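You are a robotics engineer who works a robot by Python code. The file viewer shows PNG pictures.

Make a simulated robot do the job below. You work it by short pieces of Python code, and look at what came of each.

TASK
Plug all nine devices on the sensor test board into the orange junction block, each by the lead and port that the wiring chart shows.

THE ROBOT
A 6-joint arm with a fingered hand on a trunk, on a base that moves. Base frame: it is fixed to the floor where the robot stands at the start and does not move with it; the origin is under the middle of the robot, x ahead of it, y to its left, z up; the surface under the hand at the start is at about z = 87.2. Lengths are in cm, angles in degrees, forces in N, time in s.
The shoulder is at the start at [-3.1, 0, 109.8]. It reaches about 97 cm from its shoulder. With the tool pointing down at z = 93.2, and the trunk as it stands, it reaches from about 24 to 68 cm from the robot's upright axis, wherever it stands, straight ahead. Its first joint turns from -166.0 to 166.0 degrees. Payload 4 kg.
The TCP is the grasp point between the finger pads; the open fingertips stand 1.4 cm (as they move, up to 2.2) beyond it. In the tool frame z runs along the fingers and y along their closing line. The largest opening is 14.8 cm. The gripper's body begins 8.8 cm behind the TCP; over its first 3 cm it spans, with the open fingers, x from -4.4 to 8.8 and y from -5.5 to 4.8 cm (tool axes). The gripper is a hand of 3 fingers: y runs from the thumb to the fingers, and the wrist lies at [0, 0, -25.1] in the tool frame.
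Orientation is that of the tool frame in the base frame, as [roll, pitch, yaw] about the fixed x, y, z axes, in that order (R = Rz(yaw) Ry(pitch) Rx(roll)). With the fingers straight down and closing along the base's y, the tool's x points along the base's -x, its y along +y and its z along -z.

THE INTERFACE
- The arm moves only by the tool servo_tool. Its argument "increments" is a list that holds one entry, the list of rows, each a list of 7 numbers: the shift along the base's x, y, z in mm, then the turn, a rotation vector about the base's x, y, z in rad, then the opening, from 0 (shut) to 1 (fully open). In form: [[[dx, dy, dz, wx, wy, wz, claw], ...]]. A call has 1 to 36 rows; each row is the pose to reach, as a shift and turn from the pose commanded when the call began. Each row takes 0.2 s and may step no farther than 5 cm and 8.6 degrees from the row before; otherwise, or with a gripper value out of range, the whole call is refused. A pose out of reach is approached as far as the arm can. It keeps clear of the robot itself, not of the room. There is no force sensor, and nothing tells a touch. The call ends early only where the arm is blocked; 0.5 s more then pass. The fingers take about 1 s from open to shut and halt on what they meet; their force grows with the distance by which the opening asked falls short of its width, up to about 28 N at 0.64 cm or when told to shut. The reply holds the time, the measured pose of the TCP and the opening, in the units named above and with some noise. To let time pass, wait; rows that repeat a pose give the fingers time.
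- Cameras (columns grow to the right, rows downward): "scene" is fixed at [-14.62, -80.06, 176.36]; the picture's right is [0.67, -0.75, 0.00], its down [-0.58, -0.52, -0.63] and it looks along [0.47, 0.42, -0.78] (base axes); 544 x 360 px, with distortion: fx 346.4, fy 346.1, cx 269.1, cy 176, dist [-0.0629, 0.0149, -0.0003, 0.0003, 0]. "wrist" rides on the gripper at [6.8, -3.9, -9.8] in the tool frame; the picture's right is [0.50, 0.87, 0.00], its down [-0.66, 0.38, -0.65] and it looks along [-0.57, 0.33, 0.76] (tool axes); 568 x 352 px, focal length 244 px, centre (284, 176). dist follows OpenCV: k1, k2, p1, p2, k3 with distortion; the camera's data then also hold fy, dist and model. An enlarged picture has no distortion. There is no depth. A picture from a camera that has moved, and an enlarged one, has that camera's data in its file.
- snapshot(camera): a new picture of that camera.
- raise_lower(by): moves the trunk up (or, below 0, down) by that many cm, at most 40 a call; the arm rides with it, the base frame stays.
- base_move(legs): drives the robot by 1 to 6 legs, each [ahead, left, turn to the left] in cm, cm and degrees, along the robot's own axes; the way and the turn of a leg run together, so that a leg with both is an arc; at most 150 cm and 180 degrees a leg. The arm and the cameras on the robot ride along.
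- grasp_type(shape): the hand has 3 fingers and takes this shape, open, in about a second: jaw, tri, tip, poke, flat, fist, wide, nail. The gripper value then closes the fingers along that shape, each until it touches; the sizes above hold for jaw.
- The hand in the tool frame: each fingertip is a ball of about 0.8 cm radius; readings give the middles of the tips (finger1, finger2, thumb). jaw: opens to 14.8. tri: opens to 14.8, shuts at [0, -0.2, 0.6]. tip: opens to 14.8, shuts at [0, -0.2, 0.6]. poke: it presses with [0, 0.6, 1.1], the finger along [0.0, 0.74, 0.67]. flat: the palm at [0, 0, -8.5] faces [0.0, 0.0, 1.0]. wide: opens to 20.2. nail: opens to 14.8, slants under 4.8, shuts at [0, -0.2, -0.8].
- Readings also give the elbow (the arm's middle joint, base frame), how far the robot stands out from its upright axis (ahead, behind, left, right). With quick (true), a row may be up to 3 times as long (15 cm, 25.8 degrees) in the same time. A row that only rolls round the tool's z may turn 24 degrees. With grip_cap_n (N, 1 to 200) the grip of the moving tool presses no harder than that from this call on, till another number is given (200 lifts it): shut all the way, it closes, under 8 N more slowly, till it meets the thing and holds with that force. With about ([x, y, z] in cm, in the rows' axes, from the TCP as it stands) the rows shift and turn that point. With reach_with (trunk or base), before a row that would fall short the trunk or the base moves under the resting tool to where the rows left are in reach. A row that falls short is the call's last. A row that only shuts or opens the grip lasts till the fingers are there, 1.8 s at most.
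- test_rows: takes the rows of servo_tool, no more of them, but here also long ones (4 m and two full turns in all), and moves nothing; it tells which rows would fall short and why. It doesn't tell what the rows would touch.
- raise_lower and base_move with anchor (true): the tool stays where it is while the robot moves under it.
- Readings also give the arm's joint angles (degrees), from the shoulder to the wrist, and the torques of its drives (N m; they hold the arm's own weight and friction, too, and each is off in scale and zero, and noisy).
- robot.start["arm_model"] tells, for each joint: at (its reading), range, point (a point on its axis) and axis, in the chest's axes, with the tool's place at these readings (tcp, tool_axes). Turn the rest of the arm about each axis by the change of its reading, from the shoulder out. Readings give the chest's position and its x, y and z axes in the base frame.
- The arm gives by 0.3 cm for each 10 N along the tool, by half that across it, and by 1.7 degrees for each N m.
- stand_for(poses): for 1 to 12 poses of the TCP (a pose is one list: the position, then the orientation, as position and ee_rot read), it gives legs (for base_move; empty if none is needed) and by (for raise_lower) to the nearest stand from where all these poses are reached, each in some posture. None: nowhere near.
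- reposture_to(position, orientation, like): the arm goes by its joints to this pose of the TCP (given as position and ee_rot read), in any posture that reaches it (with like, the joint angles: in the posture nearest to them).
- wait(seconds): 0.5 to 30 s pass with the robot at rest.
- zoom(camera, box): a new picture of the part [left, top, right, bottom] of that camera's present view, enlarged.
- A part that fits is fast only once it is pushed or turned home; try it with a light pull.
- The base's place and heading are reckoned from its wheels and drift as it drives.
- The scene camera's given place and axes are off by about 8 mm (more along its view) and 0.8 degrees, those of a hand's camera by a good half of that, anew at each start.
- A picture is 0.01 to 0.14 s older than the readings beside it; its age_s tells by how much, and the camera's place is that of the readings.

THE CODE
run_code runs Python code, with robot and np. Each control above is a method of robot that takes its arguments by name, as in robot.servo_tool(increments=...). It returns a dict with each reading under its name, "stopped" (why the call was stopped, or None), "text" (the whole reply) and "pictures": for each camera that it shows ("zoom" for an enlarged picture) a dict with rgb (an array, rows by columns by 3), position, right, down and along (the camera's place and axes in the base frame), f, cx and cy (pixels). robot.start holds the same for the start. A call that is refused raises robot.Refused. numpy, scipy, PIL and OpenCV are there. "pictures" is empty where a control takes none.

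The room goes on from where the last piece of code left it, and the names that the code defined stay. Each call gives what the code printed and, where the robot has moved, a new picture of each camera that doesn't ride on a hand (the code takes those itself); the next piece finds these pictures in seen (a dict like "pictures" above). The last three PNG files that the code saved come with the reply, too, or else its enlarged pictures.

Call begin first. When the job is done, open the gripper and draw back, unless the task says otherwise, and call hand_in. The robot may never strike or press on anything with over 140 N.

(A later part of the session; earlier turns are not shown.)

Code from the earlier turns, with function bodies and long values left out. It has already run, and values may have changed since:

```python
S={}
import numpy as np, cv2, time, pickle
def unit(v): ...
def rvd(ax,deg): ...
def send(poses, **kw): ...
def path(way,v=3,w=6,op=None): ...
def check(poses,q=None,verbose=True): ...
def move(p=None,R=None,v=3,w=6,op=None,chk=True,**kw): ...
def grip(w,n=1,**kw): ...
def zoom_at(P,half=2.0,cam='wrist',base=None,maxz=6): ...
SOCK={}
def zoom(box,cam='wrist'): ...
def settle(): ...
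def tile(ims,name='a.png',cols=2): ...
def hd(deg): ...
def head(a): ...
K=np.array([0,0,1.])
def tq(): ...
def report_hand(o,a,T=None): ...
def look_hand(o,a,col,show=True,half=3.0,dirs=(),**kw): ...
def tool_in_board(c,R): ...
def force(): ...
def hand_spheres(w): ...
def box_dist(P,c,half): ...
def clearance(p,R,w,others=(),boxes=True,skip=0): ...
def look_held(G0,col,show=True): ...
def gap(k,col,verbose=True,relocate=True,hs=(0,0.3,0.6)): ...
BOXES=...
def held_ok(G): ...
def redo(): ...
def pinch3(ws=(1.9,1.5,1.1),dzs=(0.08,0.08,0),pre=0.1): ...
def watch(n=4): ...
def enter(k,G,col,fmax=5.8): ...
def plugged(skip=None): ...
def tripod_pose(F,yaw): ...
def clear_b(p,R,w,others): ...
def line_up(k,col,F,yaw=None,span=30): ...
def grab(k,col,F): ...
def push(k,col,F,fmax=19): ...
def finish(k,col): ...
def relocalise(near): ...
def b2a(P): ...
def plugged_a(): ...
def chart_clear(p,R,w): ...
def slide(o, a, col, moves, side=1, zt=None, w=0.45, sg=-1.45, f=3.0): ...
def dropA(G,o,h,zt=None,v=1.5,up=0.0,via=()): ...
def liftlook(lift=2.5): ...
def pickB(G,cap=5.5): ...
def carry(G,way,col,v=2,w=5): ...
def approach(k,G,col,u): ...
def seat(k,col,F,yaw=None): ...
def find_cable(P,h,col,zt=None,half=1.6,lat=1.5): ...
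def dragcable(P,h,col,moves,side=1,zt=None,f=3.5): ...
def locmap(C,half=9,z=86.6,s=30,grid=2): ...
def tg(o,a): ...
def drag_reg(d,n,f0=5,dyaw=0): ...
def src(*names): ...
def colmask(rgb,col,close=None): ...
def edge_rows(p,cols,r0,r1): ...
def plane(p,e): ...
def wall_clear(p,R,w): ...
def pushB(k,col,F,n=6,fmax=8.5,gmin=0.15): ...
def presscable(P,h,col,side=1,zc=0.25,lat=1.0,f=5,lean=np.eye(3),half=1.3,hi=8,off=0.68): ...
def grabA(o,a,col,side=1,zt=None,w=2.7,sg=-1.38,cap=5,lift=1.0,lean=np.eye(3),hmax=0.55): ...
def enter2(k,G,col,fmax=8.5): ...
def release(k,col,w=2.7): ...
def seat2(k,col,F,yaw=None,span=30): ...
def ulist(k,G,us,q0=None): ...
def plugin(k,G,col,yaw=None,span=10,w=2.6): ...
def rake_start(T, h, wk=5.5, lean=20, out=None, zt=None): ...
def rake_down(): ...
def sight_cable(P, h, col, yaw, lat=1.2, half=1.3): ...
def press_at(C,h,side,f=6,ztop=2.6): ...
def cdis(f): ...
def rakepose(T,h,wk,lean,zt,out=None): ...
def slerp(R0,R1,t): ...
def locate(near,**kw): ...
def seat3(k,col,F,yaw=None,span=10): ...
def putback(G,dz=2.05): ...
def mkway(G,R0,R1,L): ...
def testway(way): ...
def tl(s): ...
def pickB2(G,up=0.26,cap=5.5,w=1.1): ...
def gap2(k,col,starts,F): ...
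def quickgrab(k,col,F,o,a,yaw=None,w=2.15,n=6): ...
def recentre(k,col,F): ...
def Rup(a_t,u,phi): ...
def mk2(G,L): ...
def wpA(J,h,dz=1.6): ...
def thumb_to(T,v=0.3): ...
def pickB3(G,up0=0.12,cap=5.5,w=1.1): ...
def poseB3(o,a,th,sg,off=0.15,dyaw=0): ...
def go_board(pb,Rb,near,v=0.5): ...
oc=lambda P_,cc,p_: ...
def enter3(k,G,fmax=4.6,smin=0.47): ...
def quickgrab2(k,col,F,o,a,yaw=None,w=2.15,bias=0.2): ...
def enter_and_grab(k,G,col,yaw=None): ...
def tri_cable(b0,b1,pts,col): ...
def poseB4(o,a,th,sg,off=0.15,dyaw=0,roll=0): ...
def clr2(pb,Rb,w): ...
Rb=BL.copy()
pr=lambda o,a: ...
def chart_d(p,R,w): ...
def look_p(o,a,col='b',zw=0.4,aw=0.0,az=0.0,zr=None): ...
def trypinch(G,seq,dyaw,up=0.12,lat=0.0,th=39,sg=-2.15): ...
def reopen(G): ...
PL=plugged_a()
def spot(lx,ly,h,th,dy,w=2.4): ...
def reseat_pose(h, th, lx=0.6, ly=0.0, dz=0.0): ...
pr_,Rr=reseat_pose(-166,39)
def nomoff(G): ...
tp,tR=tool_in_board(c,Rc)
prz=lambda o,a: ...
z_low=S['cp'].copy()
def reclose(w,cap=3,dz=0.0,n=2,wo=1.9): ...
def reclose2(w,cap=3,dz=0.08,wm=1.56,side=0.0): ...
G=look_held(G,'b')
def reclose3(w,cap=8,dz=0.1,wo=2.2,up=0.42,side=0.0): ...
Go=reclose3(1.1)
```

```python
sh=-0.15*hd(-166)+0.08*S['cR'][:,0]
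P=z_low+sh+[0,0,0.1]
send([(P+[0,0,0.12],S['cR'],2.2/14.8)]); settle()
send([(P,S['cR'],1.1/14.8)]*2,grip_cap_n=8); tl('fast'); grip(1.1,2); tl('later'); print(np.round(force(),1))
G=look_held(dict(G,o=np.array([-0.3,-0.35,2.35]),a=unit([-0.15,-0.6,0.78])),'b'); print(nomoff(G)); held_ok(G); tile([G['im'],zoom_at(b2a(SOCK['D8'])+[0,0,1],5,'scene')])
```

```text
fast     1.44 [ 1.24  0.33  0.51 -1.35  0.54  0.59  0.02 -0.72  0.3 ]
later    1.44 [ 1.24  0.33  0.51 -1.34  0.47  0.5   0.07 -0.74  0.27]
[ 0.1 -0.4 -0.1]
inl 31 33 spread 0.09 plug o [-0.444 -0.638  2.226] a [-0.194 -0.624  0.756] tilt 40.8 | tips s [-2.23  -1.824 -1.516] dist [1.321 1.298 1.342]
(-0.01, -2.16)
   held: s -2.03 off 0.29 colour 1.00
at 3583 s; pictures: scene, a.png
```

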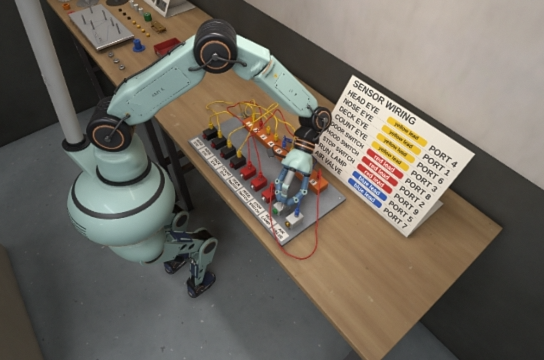

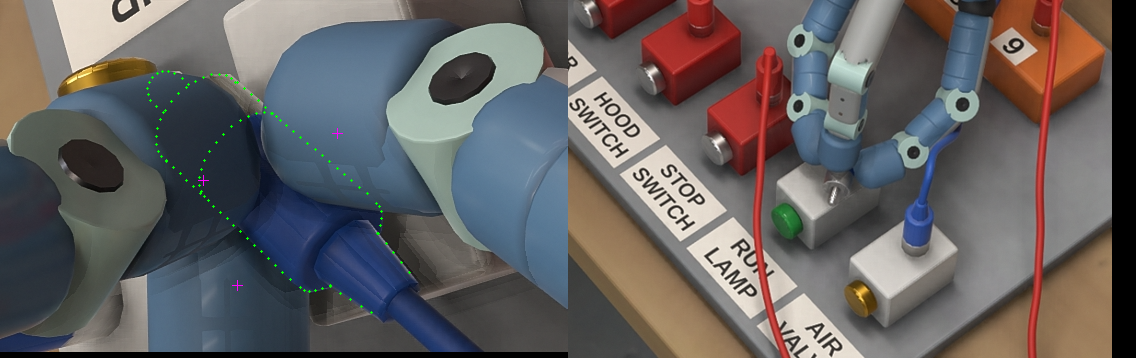

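```python
grip(1.1,1,grip_cap_n=5.5)
pr2,Rr2=reseat_pose(-157,39,lx=1.15,ly=0.1)
for w_ in(1.2,2.2,2.5): 
    cl=clearance(pr2+[0,0,0.3]-S['boff'],Rr2,w_,PL); print(w_,sorted(cl.items(),key=lambda t:t[1])[:3],chart_clear(pr2,Rr2,w_))
c,Rc=locate('D8',verbose=False); tp,tR=tool_in_board(c,Rc); print(tp-pr_, np.round(Rb.T@(tp+tR@G['o']-SOCK['D8']),2))
print('new nose',np.round(Rb.T@(pr2+Rr2@G['o']-SOCK['D8']),2),'rear',np.round(Rb.T@(pr2+Rr2@(G['o']-2.5*G['a'])-SOCK['D8']),2))
```

```text
1.2 [('blk', 0.34), ('pl6', 0.57), ('pl15', 2.81)] 4.98
2.2 [('blk', 0.14), ('pl6', 0.38), ('pl15', 2.81)] 4.98
2.5 [('blk', 0.09), ('pl6', 0.34), ('pl15', 2.81)] 4.98
[0.048 0.094 0.251] [-1.41 -1.34  1.02]
new nose [-0.66 -1.62  0.77] rear [1.12 0.13 0.75]
at 3584 s; pictures: scene, 8322_zoom.png, 8323_zoom.png, 8324_zoom.png
```

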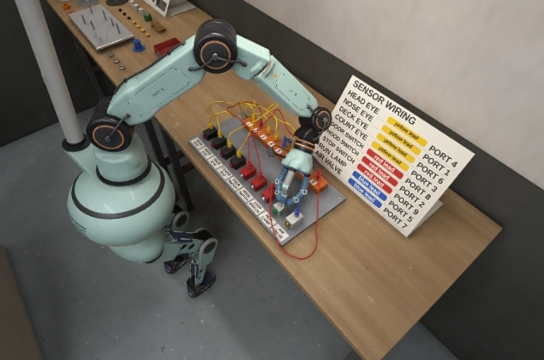

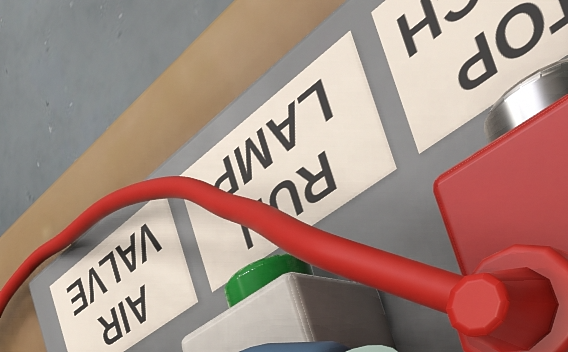

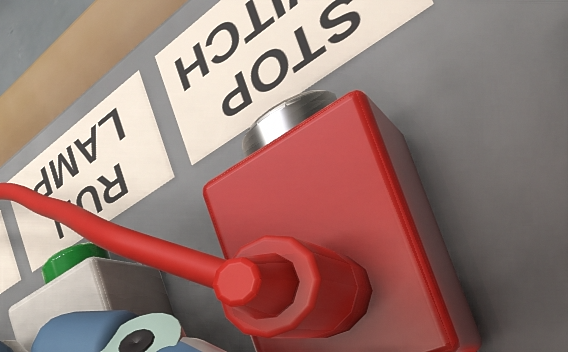

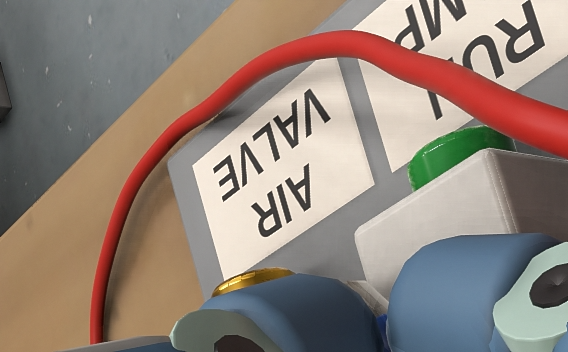

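```python
pr2,Rr2=reseat_pose(-157,39,lx=1.15,ly=0.2)
go_board(pr2+[0,0,0.35],Rr2,'D8'); S['tq0']=tq()
go_board(pr2+[0,0,0.12],Rr2,'D8'); print(np.round(force(),1))
G=look_held(G,'b'); z_low=S['cp'].copy()
send([(z_low+[0,0,0.1],S['cR'],1.7/14.8),(z_low+[0,0,0.3],S['cR'],2.1/14.8),(z_low+[0,0,0.4],S['cR'],2.1/14.8)],grip_cap_n=200); settle(); print(np.round(force(),1)); S['usepinch']=False
def look_top(G0):
    global tp,tR
    c,Rc=locate('D8',verbose=False); tp,tR=tool_in_board(c,Rc)
    Go=look_hand(G0['o'],G0['a'],'b',prior=lambda o,a:[((tp+tR@(o-1.5*a))[2]-SOCK['D8'][2]-0.68)*0.5],dirs=[rvd(tR.T@K,8)@G0['a'],rvd(tR.T@K,-8)@G0['a']])
    Go['bo']=tp+tR@Go['o']; Go['ba']=tR@Go['a']
    print(nomoff(Go),'nose',np.round(Rb.T@(Go['bo']-SOCK['D8']),2),'head',round(head(Go['ba']),1),'az',round(Go['ba'][2],2),'tp',np.round(tp-pr2,2)); return Go
Go=look_top(dict(o=G['o']+[0,0.4,0.2],a=G['a']))
tile([Go['im'],zoom_at(b2a(SOCK['D8'])+[0,0,1],5,'scene')])
```

```text
err [-0.    0.05 -0.05] [ 0.1 -0.1 -0.3]
err [ 0.04 -0.03  0.01] [-0.3  0.3  0.2]
[-0.5 -0.6  0.9]
inl 51 52 spread 0.0 plug o [-0.261 -0.373  2.429] a [-0.133 -0.613  0.779] tilt 38.8 | tips s [-2.262 -1.905 -0.775] dist [1.287 1.31  1.927]
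[0.4 0.  0.2]
inl 77 81 plug o [-0.237  0.058  2.271] a [-0.195 -0.62   0.76 ] tilt 40.5 | tips s [-2.25  -1.588 -0.153] dist [1.341 1.667 2.457]
(0.54, -1.73) nose [-0.44 -1.16  0.7 ] head -145.6 az 0.01 tp [-0.   -0.02  0.48]
at 3590 s; pictures: scene, a.png
```

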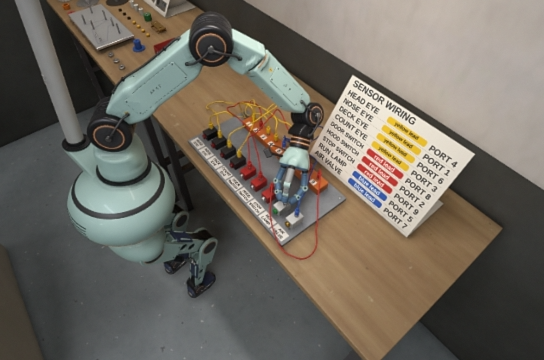

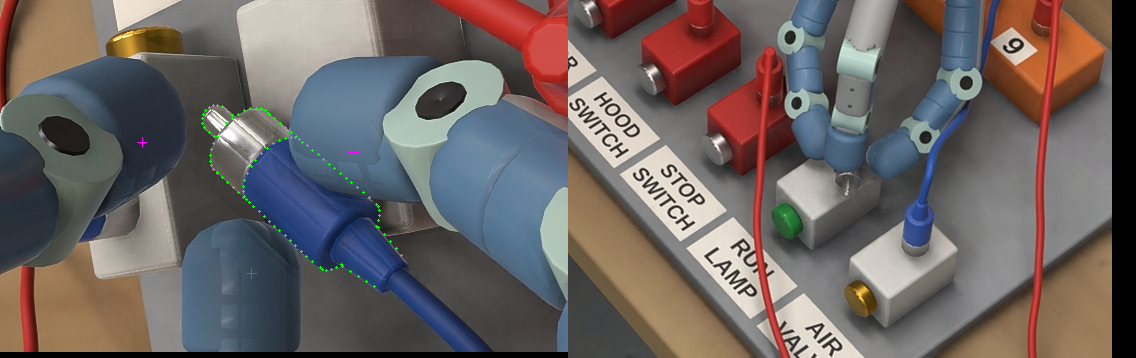

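```python
def centre_on(Go,off=0.3,s=-2.15):
    P=Go['o']+s*Go['a']; n=unit(np.array([0,Go['a'][2],-Go['a'][1]])); return S['R']@(P-(np.array([0,0.72,0.6])+off*n))
d=centre_on(Go,off=0.5); print(d)
move(S['cp']+d,None,v=0.5); settle(); print(np.round(force(),1))
Go=look_top(dict(o=Go['o']-S['R'].T@d,a=Go['a']))
tile([Go['im'],zoom_at(b2a(SOCK['D8'])+[0,0,1],5,'scene')])
```

```text
[ 0.296  0.319 -0.047]
[-0.  -0.2 -0.3]
inl 68 73 plug o [-0.365 -0.144  2.554] a [-0.214 -0.607  0.765] tilt 40.1 | tips s [-2.589 -1.875 -0.555] dist [1.453 1.698 2.476]
(0.54, -2.1) nose [-0.41 -1.14  0.67] head -144.5 az -0.0 tp [0.3  0.25 0.47]
at 3591 s; pictures: scene, a.png
```

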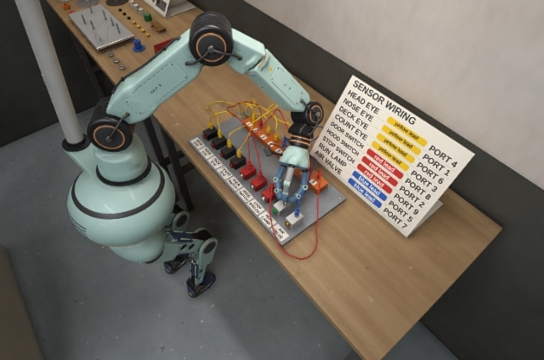

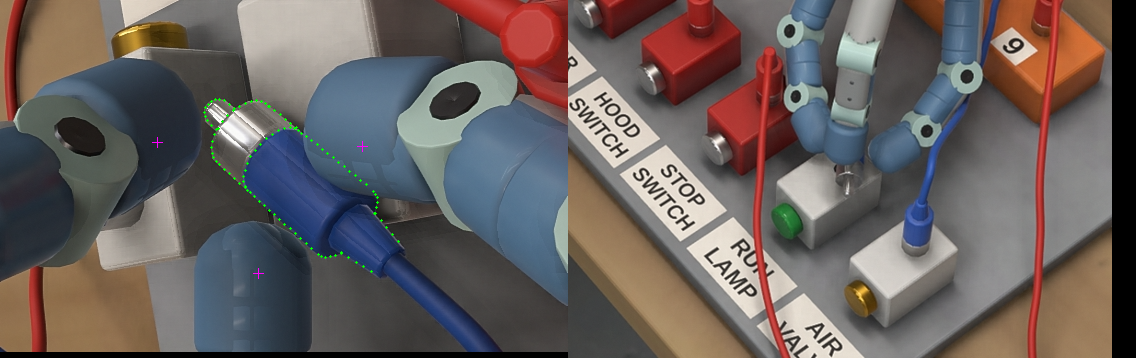

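```python
d=centre_on(Go,off=0.29,s=-2.08)+0.03*S['R'][:,0]; print(d)
move(S['cp']+d,None,v=0.5); settle(); print(np.round(force(),1))
Go=look_top(dict(o=Go['o']-S['R'].T@d,a=Go['a'])); tl('open'); z_low=S['cp'].copy()
grip(1.1,2,grip_cap_n=3); tl('pinch')
S['usepinch']=True
G=look_held(Go,'b'); print(nomoff(G)); held_ok(G); tile([Go['im'],G['im']])
```

```text
[-0.074  0.088 -0.249]
[-0.  -0.3 -0.2]
inl 60 71 plug o [-0.51  -0.303  2.51 ] a [-0.212 -0.591  0.778] tilt 38.9 | tips s [-2.685 -1.976 -0.697] dist [1.539 1.531 2.329]
(0.34, -2.2) nose [-0.41 -1.16  0.62] head -144.6 az -0.02 tp [0.3  0.39 0.27]
open     2.01 [ 1.55  0.92  0.55 -1.57  0.88  0.58  0.   -1.77  0.64]
pinch    1.37 [ 1.31  0.62  0.49 -1.29  0.57  0.49 -0.06 -1.15  0.5 ]
inl 43 45 spread 0.24 plug o [-0.366 -0.424  2.633] a [-0.159 -0.558  0.815] tilt 35.5 | tips s [-2.595 -2.153 -1.381] dist [1.327 1.341 1.806]
(0.2, -2.35)
   held: s -2.37 off 0.37 colour 1.00
at 3594 s; pictures: scene, a.png
```

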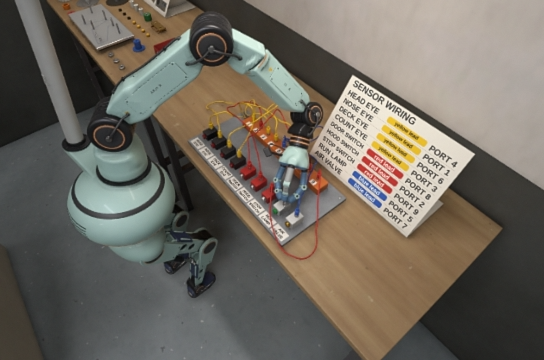

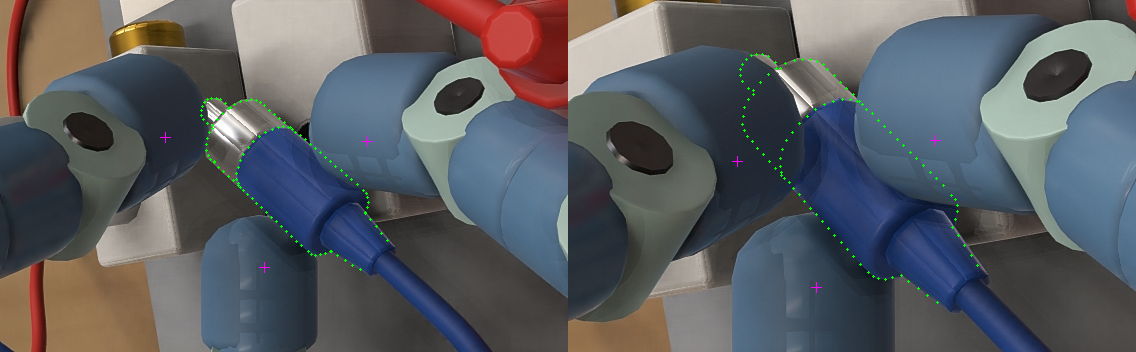

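```python
move(S['cp']+[0,0,0.5],None,v=0.5); tl('lifted')
for i in range(3): grip(1.1,2); tl('wait')
G=look_held(G,'b'); print(nomoff(G)); held_ok(G); tile([G['im']])
```

```text
lifted   1.36 [ 1.31  0.62  0.49 -1.29  0.57  0.49 -0.06 -1.15  0.5 ]
wait     1.36 [ 1.31  0.62  0.49 -1.29  0.57  0.49 -0.06 -1.15  0.5 ]
wait     1.36 [ 1.31  0.62  0.49 -1.29  0.57  0.49 -0.06 -1.15  0.5 ]
wait     1.36 [ 1.31  0.62  0.49 -1.29  0.57  0.49 -0.06 -1.15  0.5 ]
inl 43 46 spread 0.04 plug o [-0.344 -0.469  2.597] a [-0.151 -0.579  0.801] tilt 36.8 | tips s [-2.568 -2.147 -1.328] dist [1.329 1.343 1.783]
(0.21, -2.34)
   held: s -2.36 off 0.37 colour 1.00
at 3596 s; pictures: scene, a.png
```

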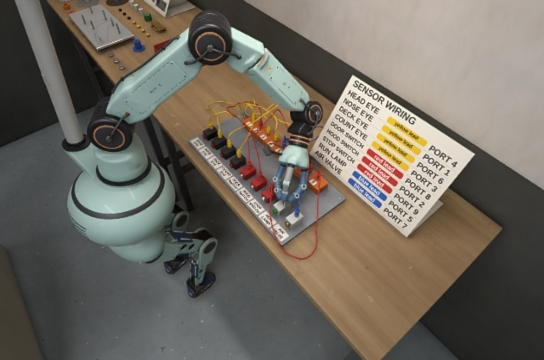

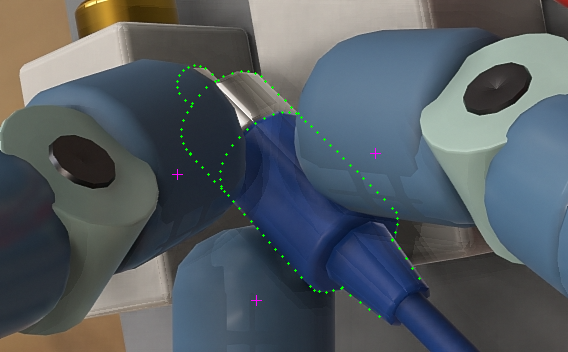

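```python
def setopen(wo=2.1):
    move(z_low+[0,0,-0.1],None,v=0.5); settle()
    send([(z_low,S['cR'],1.7/14.8),(z_low+[0,0,0.1],S['cR'],wo/14.8),(z_low+[0,0,0.1],S['cR'],wo/14.8)],grip_cap_n=200); settle(); S['usepinch']=False
    return look_top(dict(o=G['o']+[0,0.2,0.0],a=G['a']))
def closeat(Go,w,off=0.3,s=-2.1):
    global z_low
    d=centre_on(Go,off=off,s=s); print('d',np.round(d,2)); move(S['cp']+d,None,v=0.5); settle(); z_low=S['cp'].copy()
    grip(w,2,grip_cap_n=3); tl('pinch'); move(S['cp']+[0,0,0.5],None,v=0.5); tl('lifted'); grip(w,2); tl('wait')
    S['usepinch']=True; G=look_held(dict(o=Go['o']-S['R'].T@d,a=Go['a']),'b'); print(nomoff(G)); held_ok(G); return G
Go=setopen(); G=closeat(Go,1.22,off=0.3); tile([Go['im'],G['im']])
```

```text
inl 73 86 plug o [-0.372 -0.283  2.486] a [-0.205 -0.615  0.761] tilt 40.4 | tips s [-2.565 -2.013 -0.529] dist [1.631 1.685 2.559]
(0.41, -2.13) nose [-0.5  -1.07  0.67] head -145.0 az 0.01 tp [0.25 0.35 0.32]
d [-0.06  0.04 -0.11]
pinch    1.43 [ 1.29  0.68  0.6  -1.29  0.65  0.62 -0.05 -1.23  0.49]
lifted   1.25 [ 1.42  0.85  0.52 -1.4   0.74  0.69 -0.09 -1.48  0.59]
wait     1.19 [ 1.34  0.69  0.72 -1.23  0.7   0.64 -0.09 -1.48  0.59]
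inl 50 59 spread 0.31 plug o [-0.363 -0.191  2.705] a [-0.186 -0.456  0.87 ] tilt 29.5 | tips s [-2.446 -2.042 -1.305] dist [1.278 1.28  2.124]
(0.17, -2.32)
   held: s -2.24 off 0.15 colour 1.00
at 3602 s; pictures: scene, a.png
```

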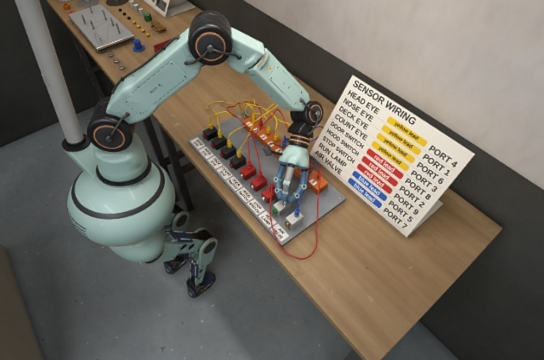

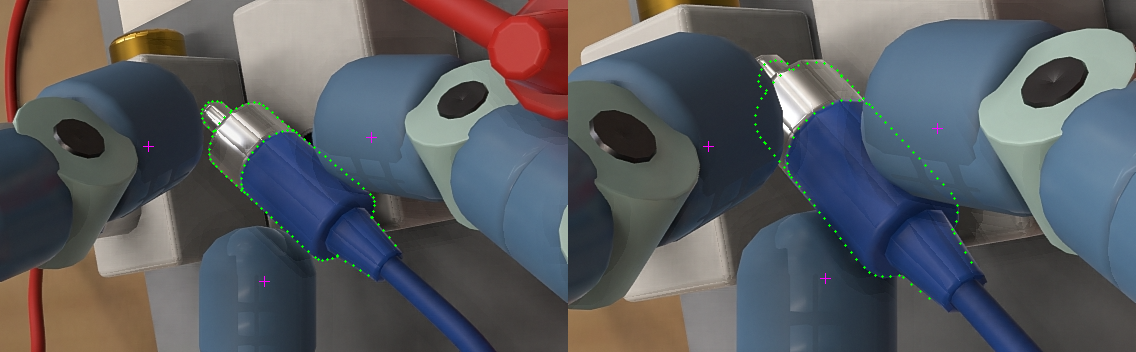

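```python
grip(1.22,3); tl('wait'); move(S['cp']+[0,0,1.6],None,v=0.5); settle(); tl('up')
G=look_held(G,'b'); print(nomoff(G)); held_ok(G); tile([G['im'],zoom([224,115,354,196])])
```

```text
wait     1.3 [ 1.31  0.68  0.55 -1.23  0.7   0.64 -0.09 -1.48  0.59]
up       1.25 [ 1.31  0.68  0.55 -1.23  0.7   0.64 -0.09 -1.48  0.59]
inl 50 57 spread 0.11 plug o [-0.345 -0.277  2.642] a [-0.168 -0.506  0.846] tilt 32.2 | tips s [-2.532 -2.039 -1.17 ] dist [1.273 1.26  2.087]
(0.19, -2.29)
   held: s -2.29 off 0.22 colour 1.00
at 3605 s; pictures: scene, a.png
```

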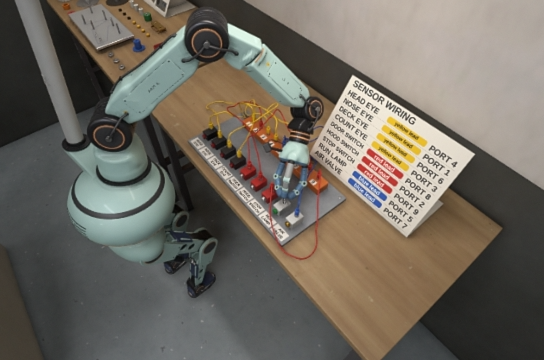

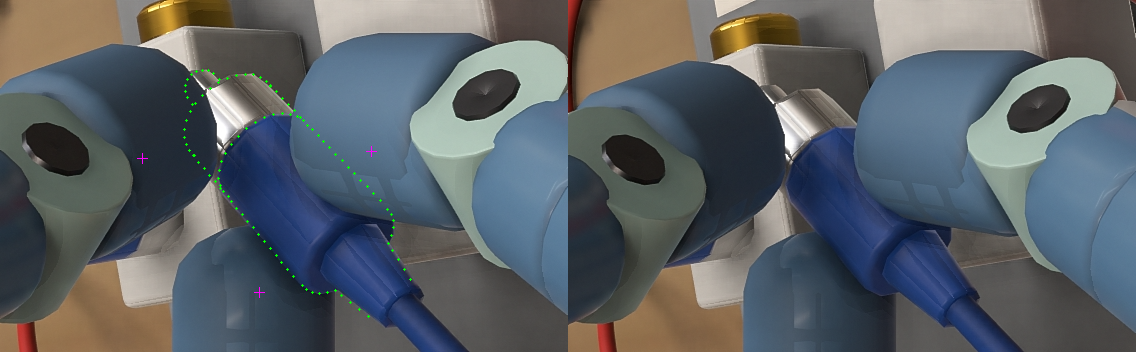

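```python
print(np.round(S['p']+S['R']@G['o'],2),head(S['R']@G['a']))
way=mk2(G,[([31.5,-45,94.2],-149,30),([31.4,-44.8,94.4],-149,60),([31.4,-44.6,93.4],-149,88)])
for p,R in way:
    cl=clearance(p,R,1.2,PL); print(np.round(p,1),sorted(cl.items(),key=lambda t:t[1])[:2],chart_clear(p,R,1.2))
print(check(path(way,2,5)))
G=carry(G,way,'b',v=1.0,w=5); print(nomoff(G)); tl('up'); report_hand(G['o'],G['a'])
tile([G['im'],G['b']])
```

```text
[ 30.64 -45.89  92.67] -147.72897791211236
[ 32.9 -44.4  96.4] [('pl6', 3.18), ('blk', 4.61)] 12.76
[ 31.7 -44.8  97.1] [('pl6', 4.34), ('pl7', 4.64)] 19.85
[ 30.6 -45.3  95.9] [('pl7', 3.25), ('blk', 3.97)] 21.79
check: worst 0.0 jump 5.7 q end [  77.   39.    0.   86.   31.   78. -127.]
(np.float64(1.472187012571863e-13), np.float64(5.6518773393326995), array([  76.914,   39.118,    0.   ,   86.144,   30.917,   77.63 , -127.206]))
  tilt 31 56 60   held: s -2.31 off 0.21 colour 1.00
  tilt 38 52 56   held: s -2.33 off 0.33 colour 1.00
  tilt 39 56 60   held: s -2.29 off 0.31 colour 1.00
(0.33, -2.31)
up       1.32 [ 1.18  0.7   0.63 -1.22  0.75  0.62 -0.09 -1.48  0.59]
plug o [-0.22  -0.465  2.598] a [-0.088 -0.625  0.776] tilt 39.1 | tips s [-2.378 -2.206 -0.935] dist [1.24  1.234 2.051]
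at 3611 s; pictures: scene, a.png
```

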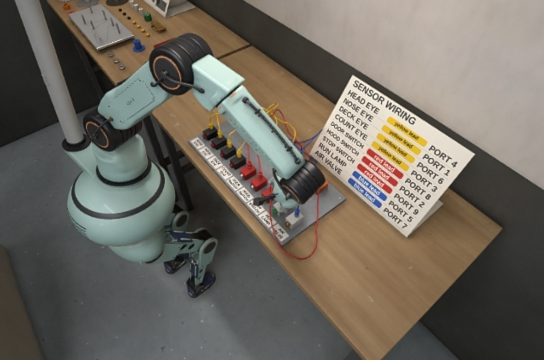

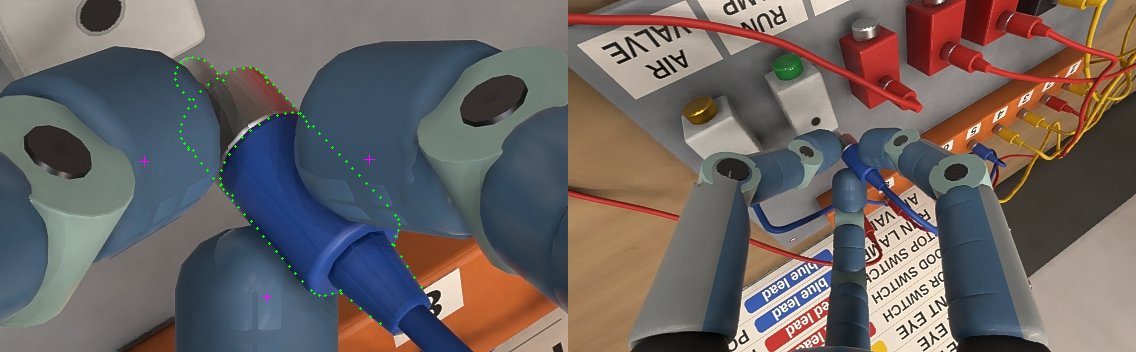

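```python
G=approach('D8',G,'b',-149); print(nomoff(G)); tl('al')
tile([G['im'],G['b']])
```

```text
rings ['D8'] labels ['D9', 'P6', 'P5'] 72 rot [ 0.07  0.03 -0.11] shift [-0.03  0.16  0.08] res 0.3
inl 46 54 spread 0.03 plug o [-0.311 -0.552  2.585] a [-0.085 -0.674  0.734] tilt 42.8 | tips s [-2.346 -2.329 -0.858] dist [1.387 1.382 2.037]
  seat [0.203 0.221 2.891] tip [0.16  0.193 2.142] axis [-0.058 -0.037 -0.998]
rings ['D8'] labels ['D9', 'P6', 'P5'] 75 rot [ 0.07 -0.01  0.05] shift [-0.06  0.15  0.01] res 0.3
inl 56 60 spread 0.01 plug o [-0.201 -0.494  2.597] a [-0.11  -0.653  0.749] tilt 41.5 | tips s [-2.455 -2.136 -0.872] dist [1.295 1.269 2.062]
  seat [-0.165  0.008  1.854] tip [-0.133  0.005  1.105] axis [ 0.043 -0.005 -0.999]
rings [] labels ['D9', 'P6', 'P5'] 75 rot [ 0.01 -0.09  0.02] shift [-0.09  0.13  0.05] res 0.2
inl 53 57 spread 0.01 plug o [-0.151 -0.536  2.542] a [-0.076 -0.653  0.753] tilt 41.1 | tips s [-2.381 -2.16  -0.859] dist [1.239 1.226 1.992]
  seat [-0.097  0.075  1.353] tip [-0.08   0.093  0.603] axis [ 0.023  0.024 -0.999]
   held: s -2.27 off 0.30 colour 1.00
(0.32, -2.29)
al       1.19 [ 1.22  0.71  0.6  -1.18  0.73  0.67 -0.09 -1.48  0.59]
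at 3616 s; pictures: scene, a.png
```

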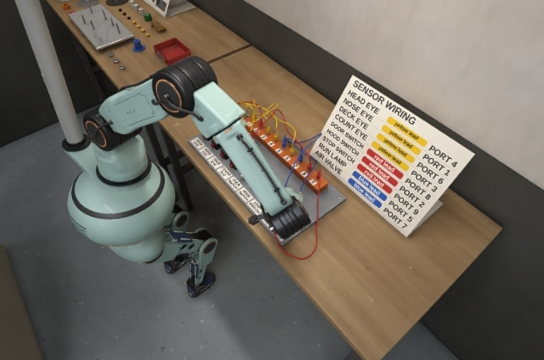

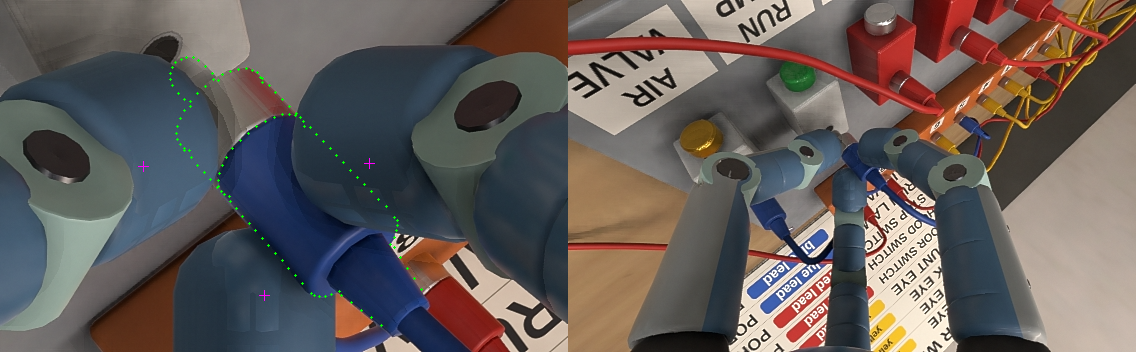

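```python
r_=enter3('D8',G)
F=gap('D8','b',hs=(0.4,0.7)); report_hand(F['ot'],F['at']); print(np.round(force(),1),S['r']['grip_width'],nomoff(dict(o=F['ot'],a=F['at'])))
tile([F['im'],S['locb']])
```

```text
start [0.02 0.01] 1.11
   [-0.11 -0.13] 0.83 [0.5 0.1 0.6]
   [ 0.04 -0.09] 0.77 [0.5 0.  1.5]
   [-0.06 -0.14] 0.63 [0.8 0.2 2.6]
   [0.02 0.02] 0.57 [-0.2 -0.2  5. ]
rings [] labels ['D8', 'D9', 'P6', 'P5'] 84 rot [-0.04 -0.21 -0.04] shift [0.01 0.06 0.02] res 0.2
gap D8 [-0.02 -0.02  0.7 ] axis [ 0.03  0.02 -1.  ] inl 54 59 [(0.69, 53), (0.7, 54)]
plug o [-0.107 -0.462  2.437] a [-0.081 -0.654  0.752] tilt 41.2 | tips s [-2.293 -2.022 -0.726] dist [1.216 1.267 1.98 ]
[-0.2 -0.2  5. ] 1.29 (0.31, -2.16)
at 3622 s; pictures: scene, a.png
```

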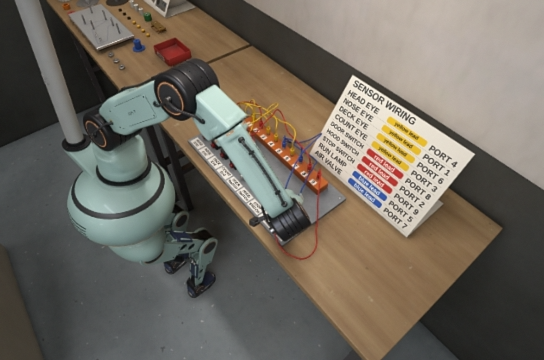

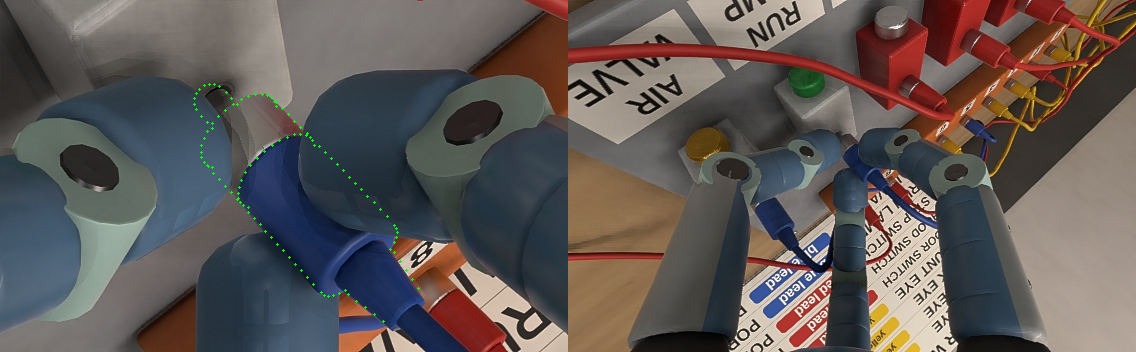

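```python
F=pushB('D8','b',F,n=2,fmax=11,gmin=0.38)
report_hand(F['ot'],F['at']); print(np.round(force(),1),S['r']['grip_width'],F['gap'],nomoff(dict(o=F['ot'],a=F['at'])))
tile([F['im'],F['z']])
```

```text
[ 0.4 -0.4  5. ] gap 0.64 [-0.01 -0.02] 57 tipz [2.85 2.66 1.23] s 2.12 w 1.26
[1.4 0.  5.5] gap 0.59 [-0.02  0.02] 56 tipz [2.75 2.56 1.13] s 2.06 w 1.26
plug o [-0.041 -0.401  2.332] a [-0.056 -0.687  0.725] tilt 43.5 | tips s [-2.125 -1.998 -0.519] dist [1.232 1.355 1.983]
[1.4 0.  5.5] 1.26 0.5938849537768931 (0.38, -2.03)
at 3623 s; pictures: scene, a.png
```

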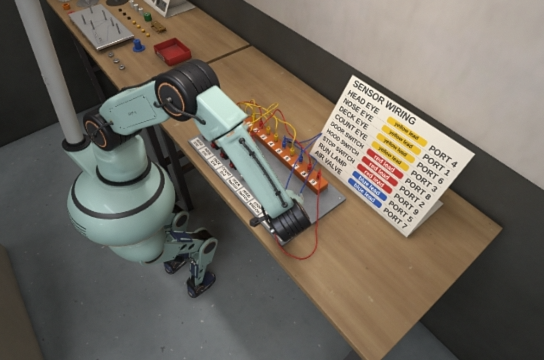

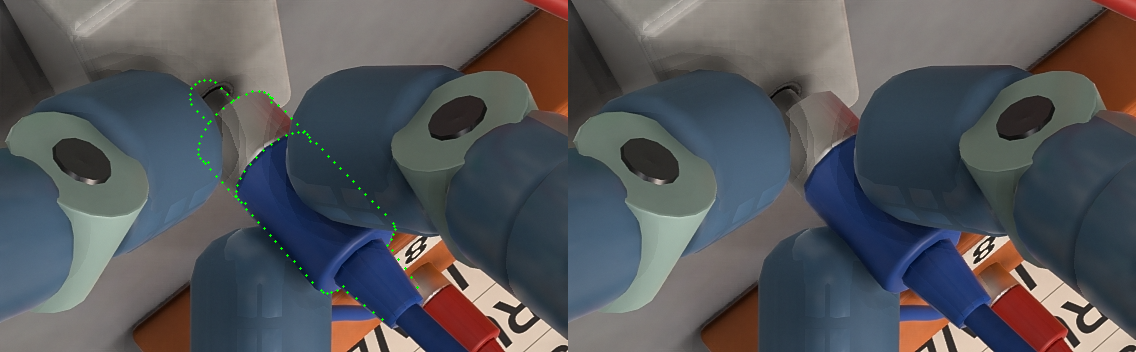

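```python
F=pushB('D8','b',F,n=1,fmax=11,gmin=0.38)
report_hand(F['ot'],F['at']); print(np.round(force(),1),S['r']['grip_width'],F['gap'],nomoff(dict(o=F['ot'],a=F['at']))); tl('')
tile([F['im'],F['z']])
```

```text
[ 1.  -0.4  6.4] gap 0.59 [0.01 0.01] 50 tipz [2.67 2.46 1.05] s 1.97 w 1.27
plug o [-0.106 -0.313  2.302] a [-0.08  -0.67   0.738] tilt 42.4 | tips s [-2.086 -1.874 -0.484] dist [1.25  1.315 2.015]
[ 1.  -0.4  6.4] 1.27 0.5922023667763909 (0.38, -1.96)
         1.27 [ 1.25  0.74  0.58 -1.21  0.73  0.59 -0.09 -1.48  0.59]
at 3624 s; pictures: scene, a.png
```

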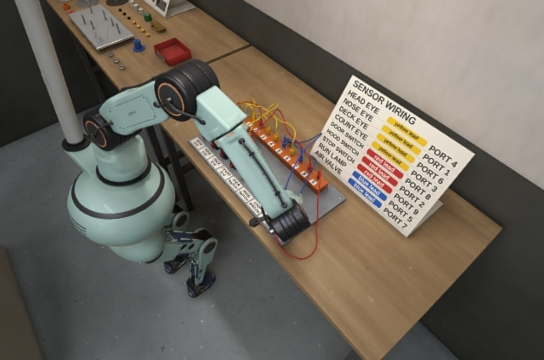

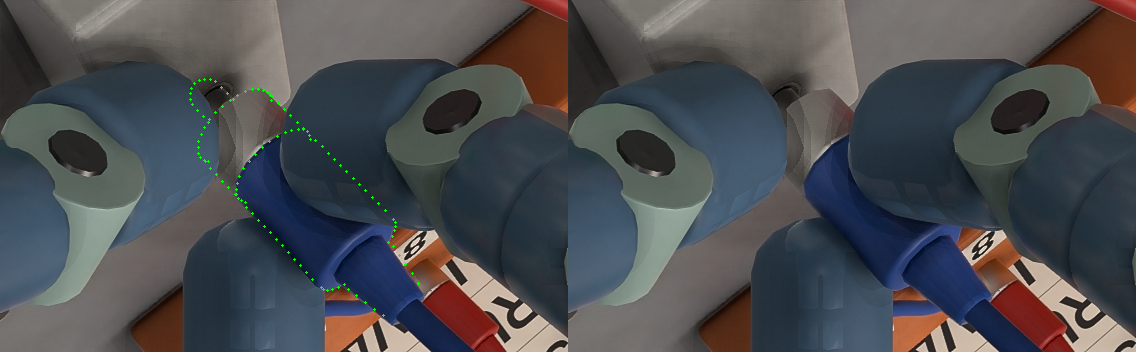

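```python
log=[]
for i in range(7):
    move(S['cp']+[0,0,0.18],None); f=force(); log.append(round(float(f[2]),1))
print(log); move(S['cp']+[0,0,0.8],None,v=0.4); settle()
G=look_held(dict(o=F['ot'],a=F['at']),'b'); print(nomoff(G)); held_ok(G); tl('')
def poseD(h,th,roll,lx,ly,off=-0.42,dz=0.0):
    # pinch point of a flat plug (heading h) over (lx,ly) from the D8 socket
    Pp=SOCK['D8']+Rb@np.array([lx,ly,0.68+dz]); a=hd(h); t=np.radians(th)
    R=rvd(a,roll)@mk2(dict(o=np.zeros(3),a=np.array([0,-np.sin(t),np.cos(t)])),[([0,0,0],h,0)])[0][1]
    n=np.array([0,np.cos(t),np.sin(t)]); return Pp-R@(np.array([0,0.72,0.6])+off*n),R
for th in(36,39):
  for ro in(-30,-22,22):
    for h in(-145,-152):
        p,R=poseD(h,th,ro,1.7,0.3)
        out=[]
        for w_ in(1.3,2.1):
            H=hand_spheres(w_); Pw=p+H[:,:3]@R.T; d8=box_dist(Pw,*BOXES[-2])-H[:,3]
            out.append((round(d8[:11].min(),2),round(d8[11:22].min(),2)))
        cl=clearance(p-S['boff'],R,2.1,PL,boxes=False)
        print(th,ro,h,out,sorted(cl.items(),key=lambda t:t[1])[:2],round(float((box_dist(Pw,*BOXES[1])-H[:,3]).min()),2),chart_clear(b2a(p),R,2.1))
tile([G['im']])
```

```text
[4.0, 0.6, -2.8, -2.7, -2.0, -1.3, -0.6]
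inl 27 33 spread 0.01 plug o [-0.037 -0.275  2.599] a [-0.013 -0.695  0.719] tilt 44.0 | tips s [-2.11  -2.044 -0.606] dist [1.379 1.389 2.264]
(0.67, -2.13)
   held: s -2.08 off 0.71 colour 0.50
         1.23 [ 1.18  0.68  0.61 -1.2   0.64  0.62 -0.09 -1.48  0.59]
36 -30 -145 [(np.float64(0.22), np.float64(0.1)), (np.float64(0.26), np.float64(0.34))] [('pl15', -0.69), ('pl14', 0.42)] 0.77 0.82
36 -30 -152 [(np.float64(0.22), np.float64(0.03)), (np.float64(0.28), np.float64(0.25))] [('pl15', -0.88), ('pl16', 0.25)] 0.67 -0.14
36 -22 -145 [(np.float64(0.04), np.float64(0.2)), (np.float64(0.03), np.float64(0.47))] [('pl15', 0.2), ('pl6', 0.46)] 1.17 2.17
36 -22 -152 [(np.float64(0.04), np.float64(0.11)), (np.float64(0.06), np.float64(0.36))] [('pl15', -0.22), ('pl6', 0.95)] 1.09 1.04
36 22 -145 [(np.float64(-0.9), np.float64(0.65)), (np.float64(-0.89), np.float64(0.95))] [('pl6', 0.3), ('pl5', 1.93)] 3.36 11.4
36 22 -152 [(np.float64(-0.9), np.float64(0.55)), (np.float64(-0.8), np.float64(0.82))] [('pl6', 0.89), ('pl5', 1.76)] 3.34 8.89
39 -30 -145 [(np.float64(0.22), np.float64(0.11)), (np.float64(0.27), np.float64(0.35))] [('pl15', -0.25), ('pl6', 0.84)] 0.92 1.04
39 -30 -152 [(np.float64(0.22), np.float64(0.03)), (np.float64(0.29), np.float64(0.26))] [('pl15', -0.29), ('pl16', 0.39)] 0.85 0.2
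39 -22 -145 [(np.float64(0.04), np.float64(0.2)), (np.float64(0.04), np.float64(0.47))] [('pl6', 0.5), ('pl15', 0.63)] 1.38 2.49
39 -22 -152 [(np.float64(0.04), np.float64(0.11)), (np.float64(0.07), np.float64(0.37))] [('pl15', 0.34), ('pl6', 1.0)] 1.34 1.46
39 22 -145 [(np.float64(-0.9), np.float64(0.65)), (np.float64(-0.89), np.float64(0.96))] [('pl6', 0.16), ('pl5', 2.31)] 3.59 12.11
39 22 -152 [(np.float64(-0.9), np.float64(0.55)), (np.float64(-0.8), np.float64(0.83))] [('pl6', 0.79), ('pl5', 2.0)] 3.57 9.69
at 3630 s; pictures: scene, a.png
```

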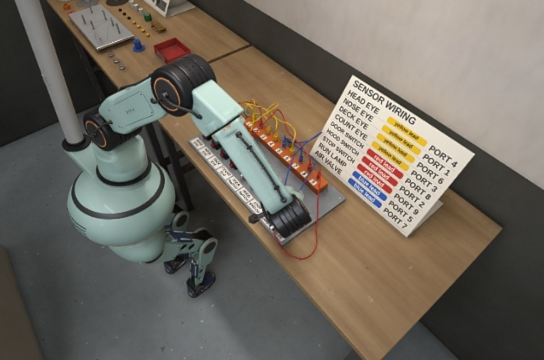

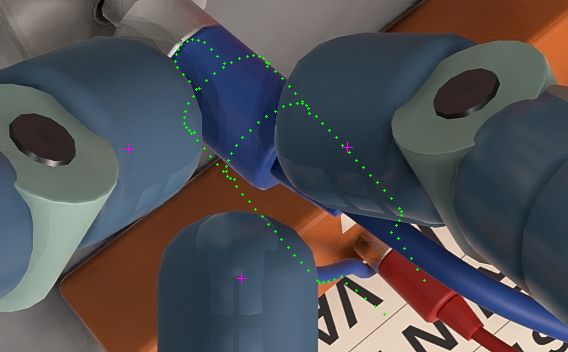

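```python
S['usepinch']=False
F=gap('D8','b',hs=(0.45,0.6))
print(F['gap'],np.degrees(np.arccos(-F['a'][2])),head(-F['a'])); report_hand(F['ot'],F['at'])
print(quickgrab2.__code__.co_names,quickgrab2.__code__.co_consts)
tile([F['im'],F['z'],S['locb']])
```

```text
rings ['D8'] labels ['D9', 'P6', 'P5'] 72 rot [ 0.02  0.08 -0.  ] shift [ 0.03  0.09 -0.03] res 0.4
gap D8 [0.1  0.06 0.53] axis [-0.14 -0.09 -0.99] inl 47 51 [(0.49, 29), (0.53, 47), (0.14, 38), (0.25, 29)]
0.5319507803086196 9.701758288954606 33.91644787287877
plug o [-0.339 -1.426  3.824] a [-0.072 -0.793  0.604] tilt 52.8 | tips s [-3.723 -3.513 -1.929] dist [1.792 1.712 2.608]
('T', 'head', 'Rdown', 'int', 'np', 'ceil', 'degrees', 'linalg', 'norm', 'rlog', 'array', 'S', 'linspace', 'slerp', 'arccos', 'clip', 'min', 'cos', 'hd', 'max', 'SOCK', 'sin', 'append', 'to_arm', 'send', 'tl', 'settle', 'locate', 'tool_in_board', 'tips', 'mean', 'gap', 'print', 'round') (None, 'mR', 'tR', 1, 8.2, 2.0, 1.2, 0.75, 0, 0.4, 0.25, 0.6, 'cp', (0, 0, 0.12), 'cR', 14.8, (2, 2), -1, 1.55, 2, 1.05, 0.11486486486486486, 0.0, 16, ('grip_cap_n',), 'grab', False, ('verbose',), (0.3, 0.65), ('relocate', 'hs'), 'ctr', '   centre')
at 3630 s; pictures: a.png
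```

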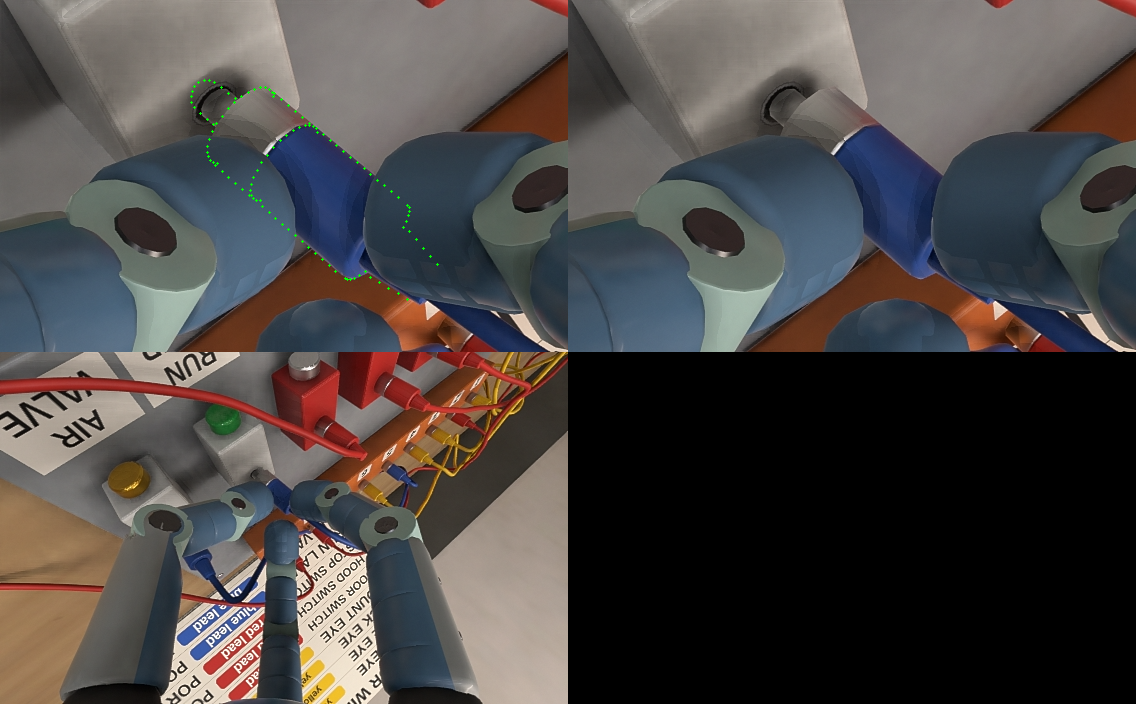

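```python
grip(2.5,1,grip_cap_n=200)
F=quickgrab2('D8','b',F,F['o'],unit(F['a']*0.8-0.2*K),w=2.4)
print(F['gap'],F['a'],F.get('ctr'),np.round(force(),1)); tile([F['im'],S['locb']])
```

```text
grab     1.79 [ 0.79  0.46  0.3  -1.02  0.6   0.32  0.02 -1.51  0.44]
gap D8 [0.1  0.07 0.61] axis [-0.13 -0.09 -0.99] inl 27 36 [(0.55, 17), (0.54, 18), (0.61, 27), (0.6, 27)]
   centre [0.57 0.46 2.69]
0.6135520441046793 [-0.134 -0.09  -0.987] [0.575 0.461 2.693] [-2.5  1.1  5.5]
at 3634 s; pictures: scene, a.png
```

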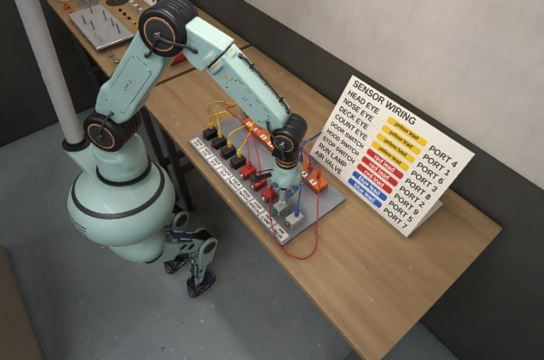

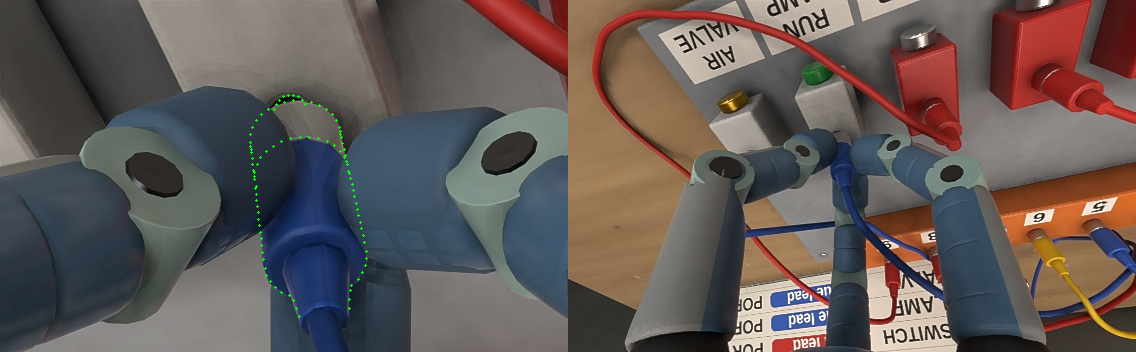

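```python
F=recentre('D8','b',F); print(F['gap'],F['a'],F.get('ctr'),np.round(force(),1)); tl(''); tile([F['im'],F['z']])
```

```text
gap D8 [-0.03 -0.02  0.72] axis [ 0.03  0.02 -1.  ] inl 21 25 [(0.72, 21), (0.73, 21), (0.73, 21), (0.73, 21)]
   centre [0.06 0.15 2.85]
0.7232886273700103 [ 0.034  0.021 -0.999] [0.061 0.149 2.849] [2.5 4.3 6.1]
         1.79 [ 0.76  0.33  0.14 -0.8   0.59  0.32  0.02 -1.51  0.44]
at 3635 s; pictures: scene, a.png
```

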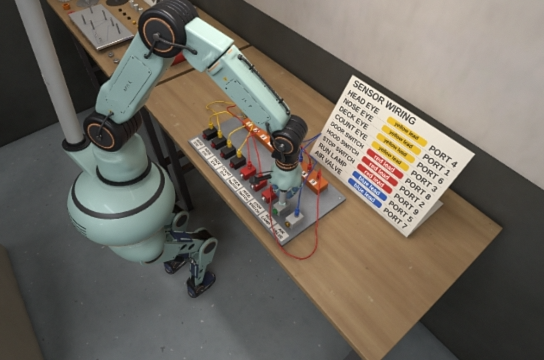

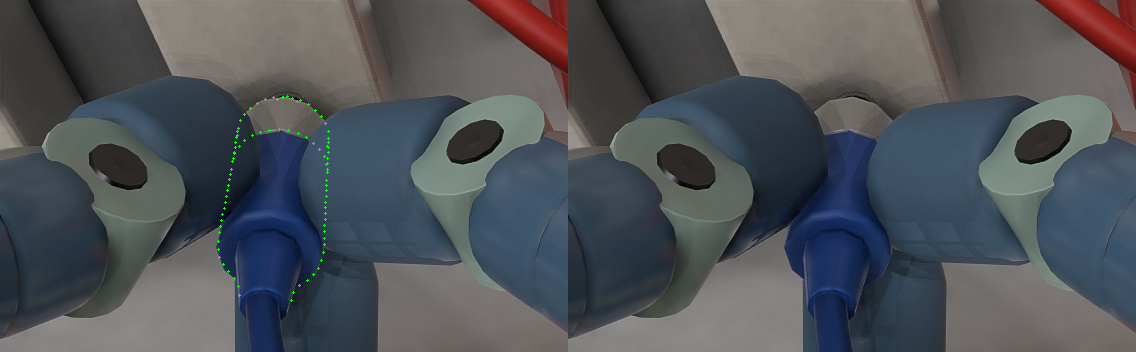

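```python
F['gap']=min(F['gap'],0.62); F=push('D8','b',F); tl(''); tile([F['im'],F['z']])
```

```text
push [(0.05, 4.1), (0.14, 5.1), (0.28, 8.3), (0.36, 9.7), (0.43, 13.0), (0.61, 10.9), (0.75, 11.6), (0.79, 16.2), (0.86, 19.2)] [ 0.9  2.  19.2] [-0.01  0.02 -0.86]
rings [] labels ['D8', 'D9', 'P9', 'P8'] 68 rot [-0.02 -0.13  0.04] shift [0.15 0.15 0.03] res 0.2
gap D8 [-0.04 -0.    0.24] axis [ 0.11  0.   -0.99] inl 24 27 [(0.24, 24), (0.24, 24), (0.88, 6), (0.26, 22), (0.25, 23), (0.25, 24)]
         1.89 [ 0.82  0.53  0.21 -0.92  0.6   0.15  0.03 -1.49  0.4 ]
at 3641 s; pictures: scene, a.png
```

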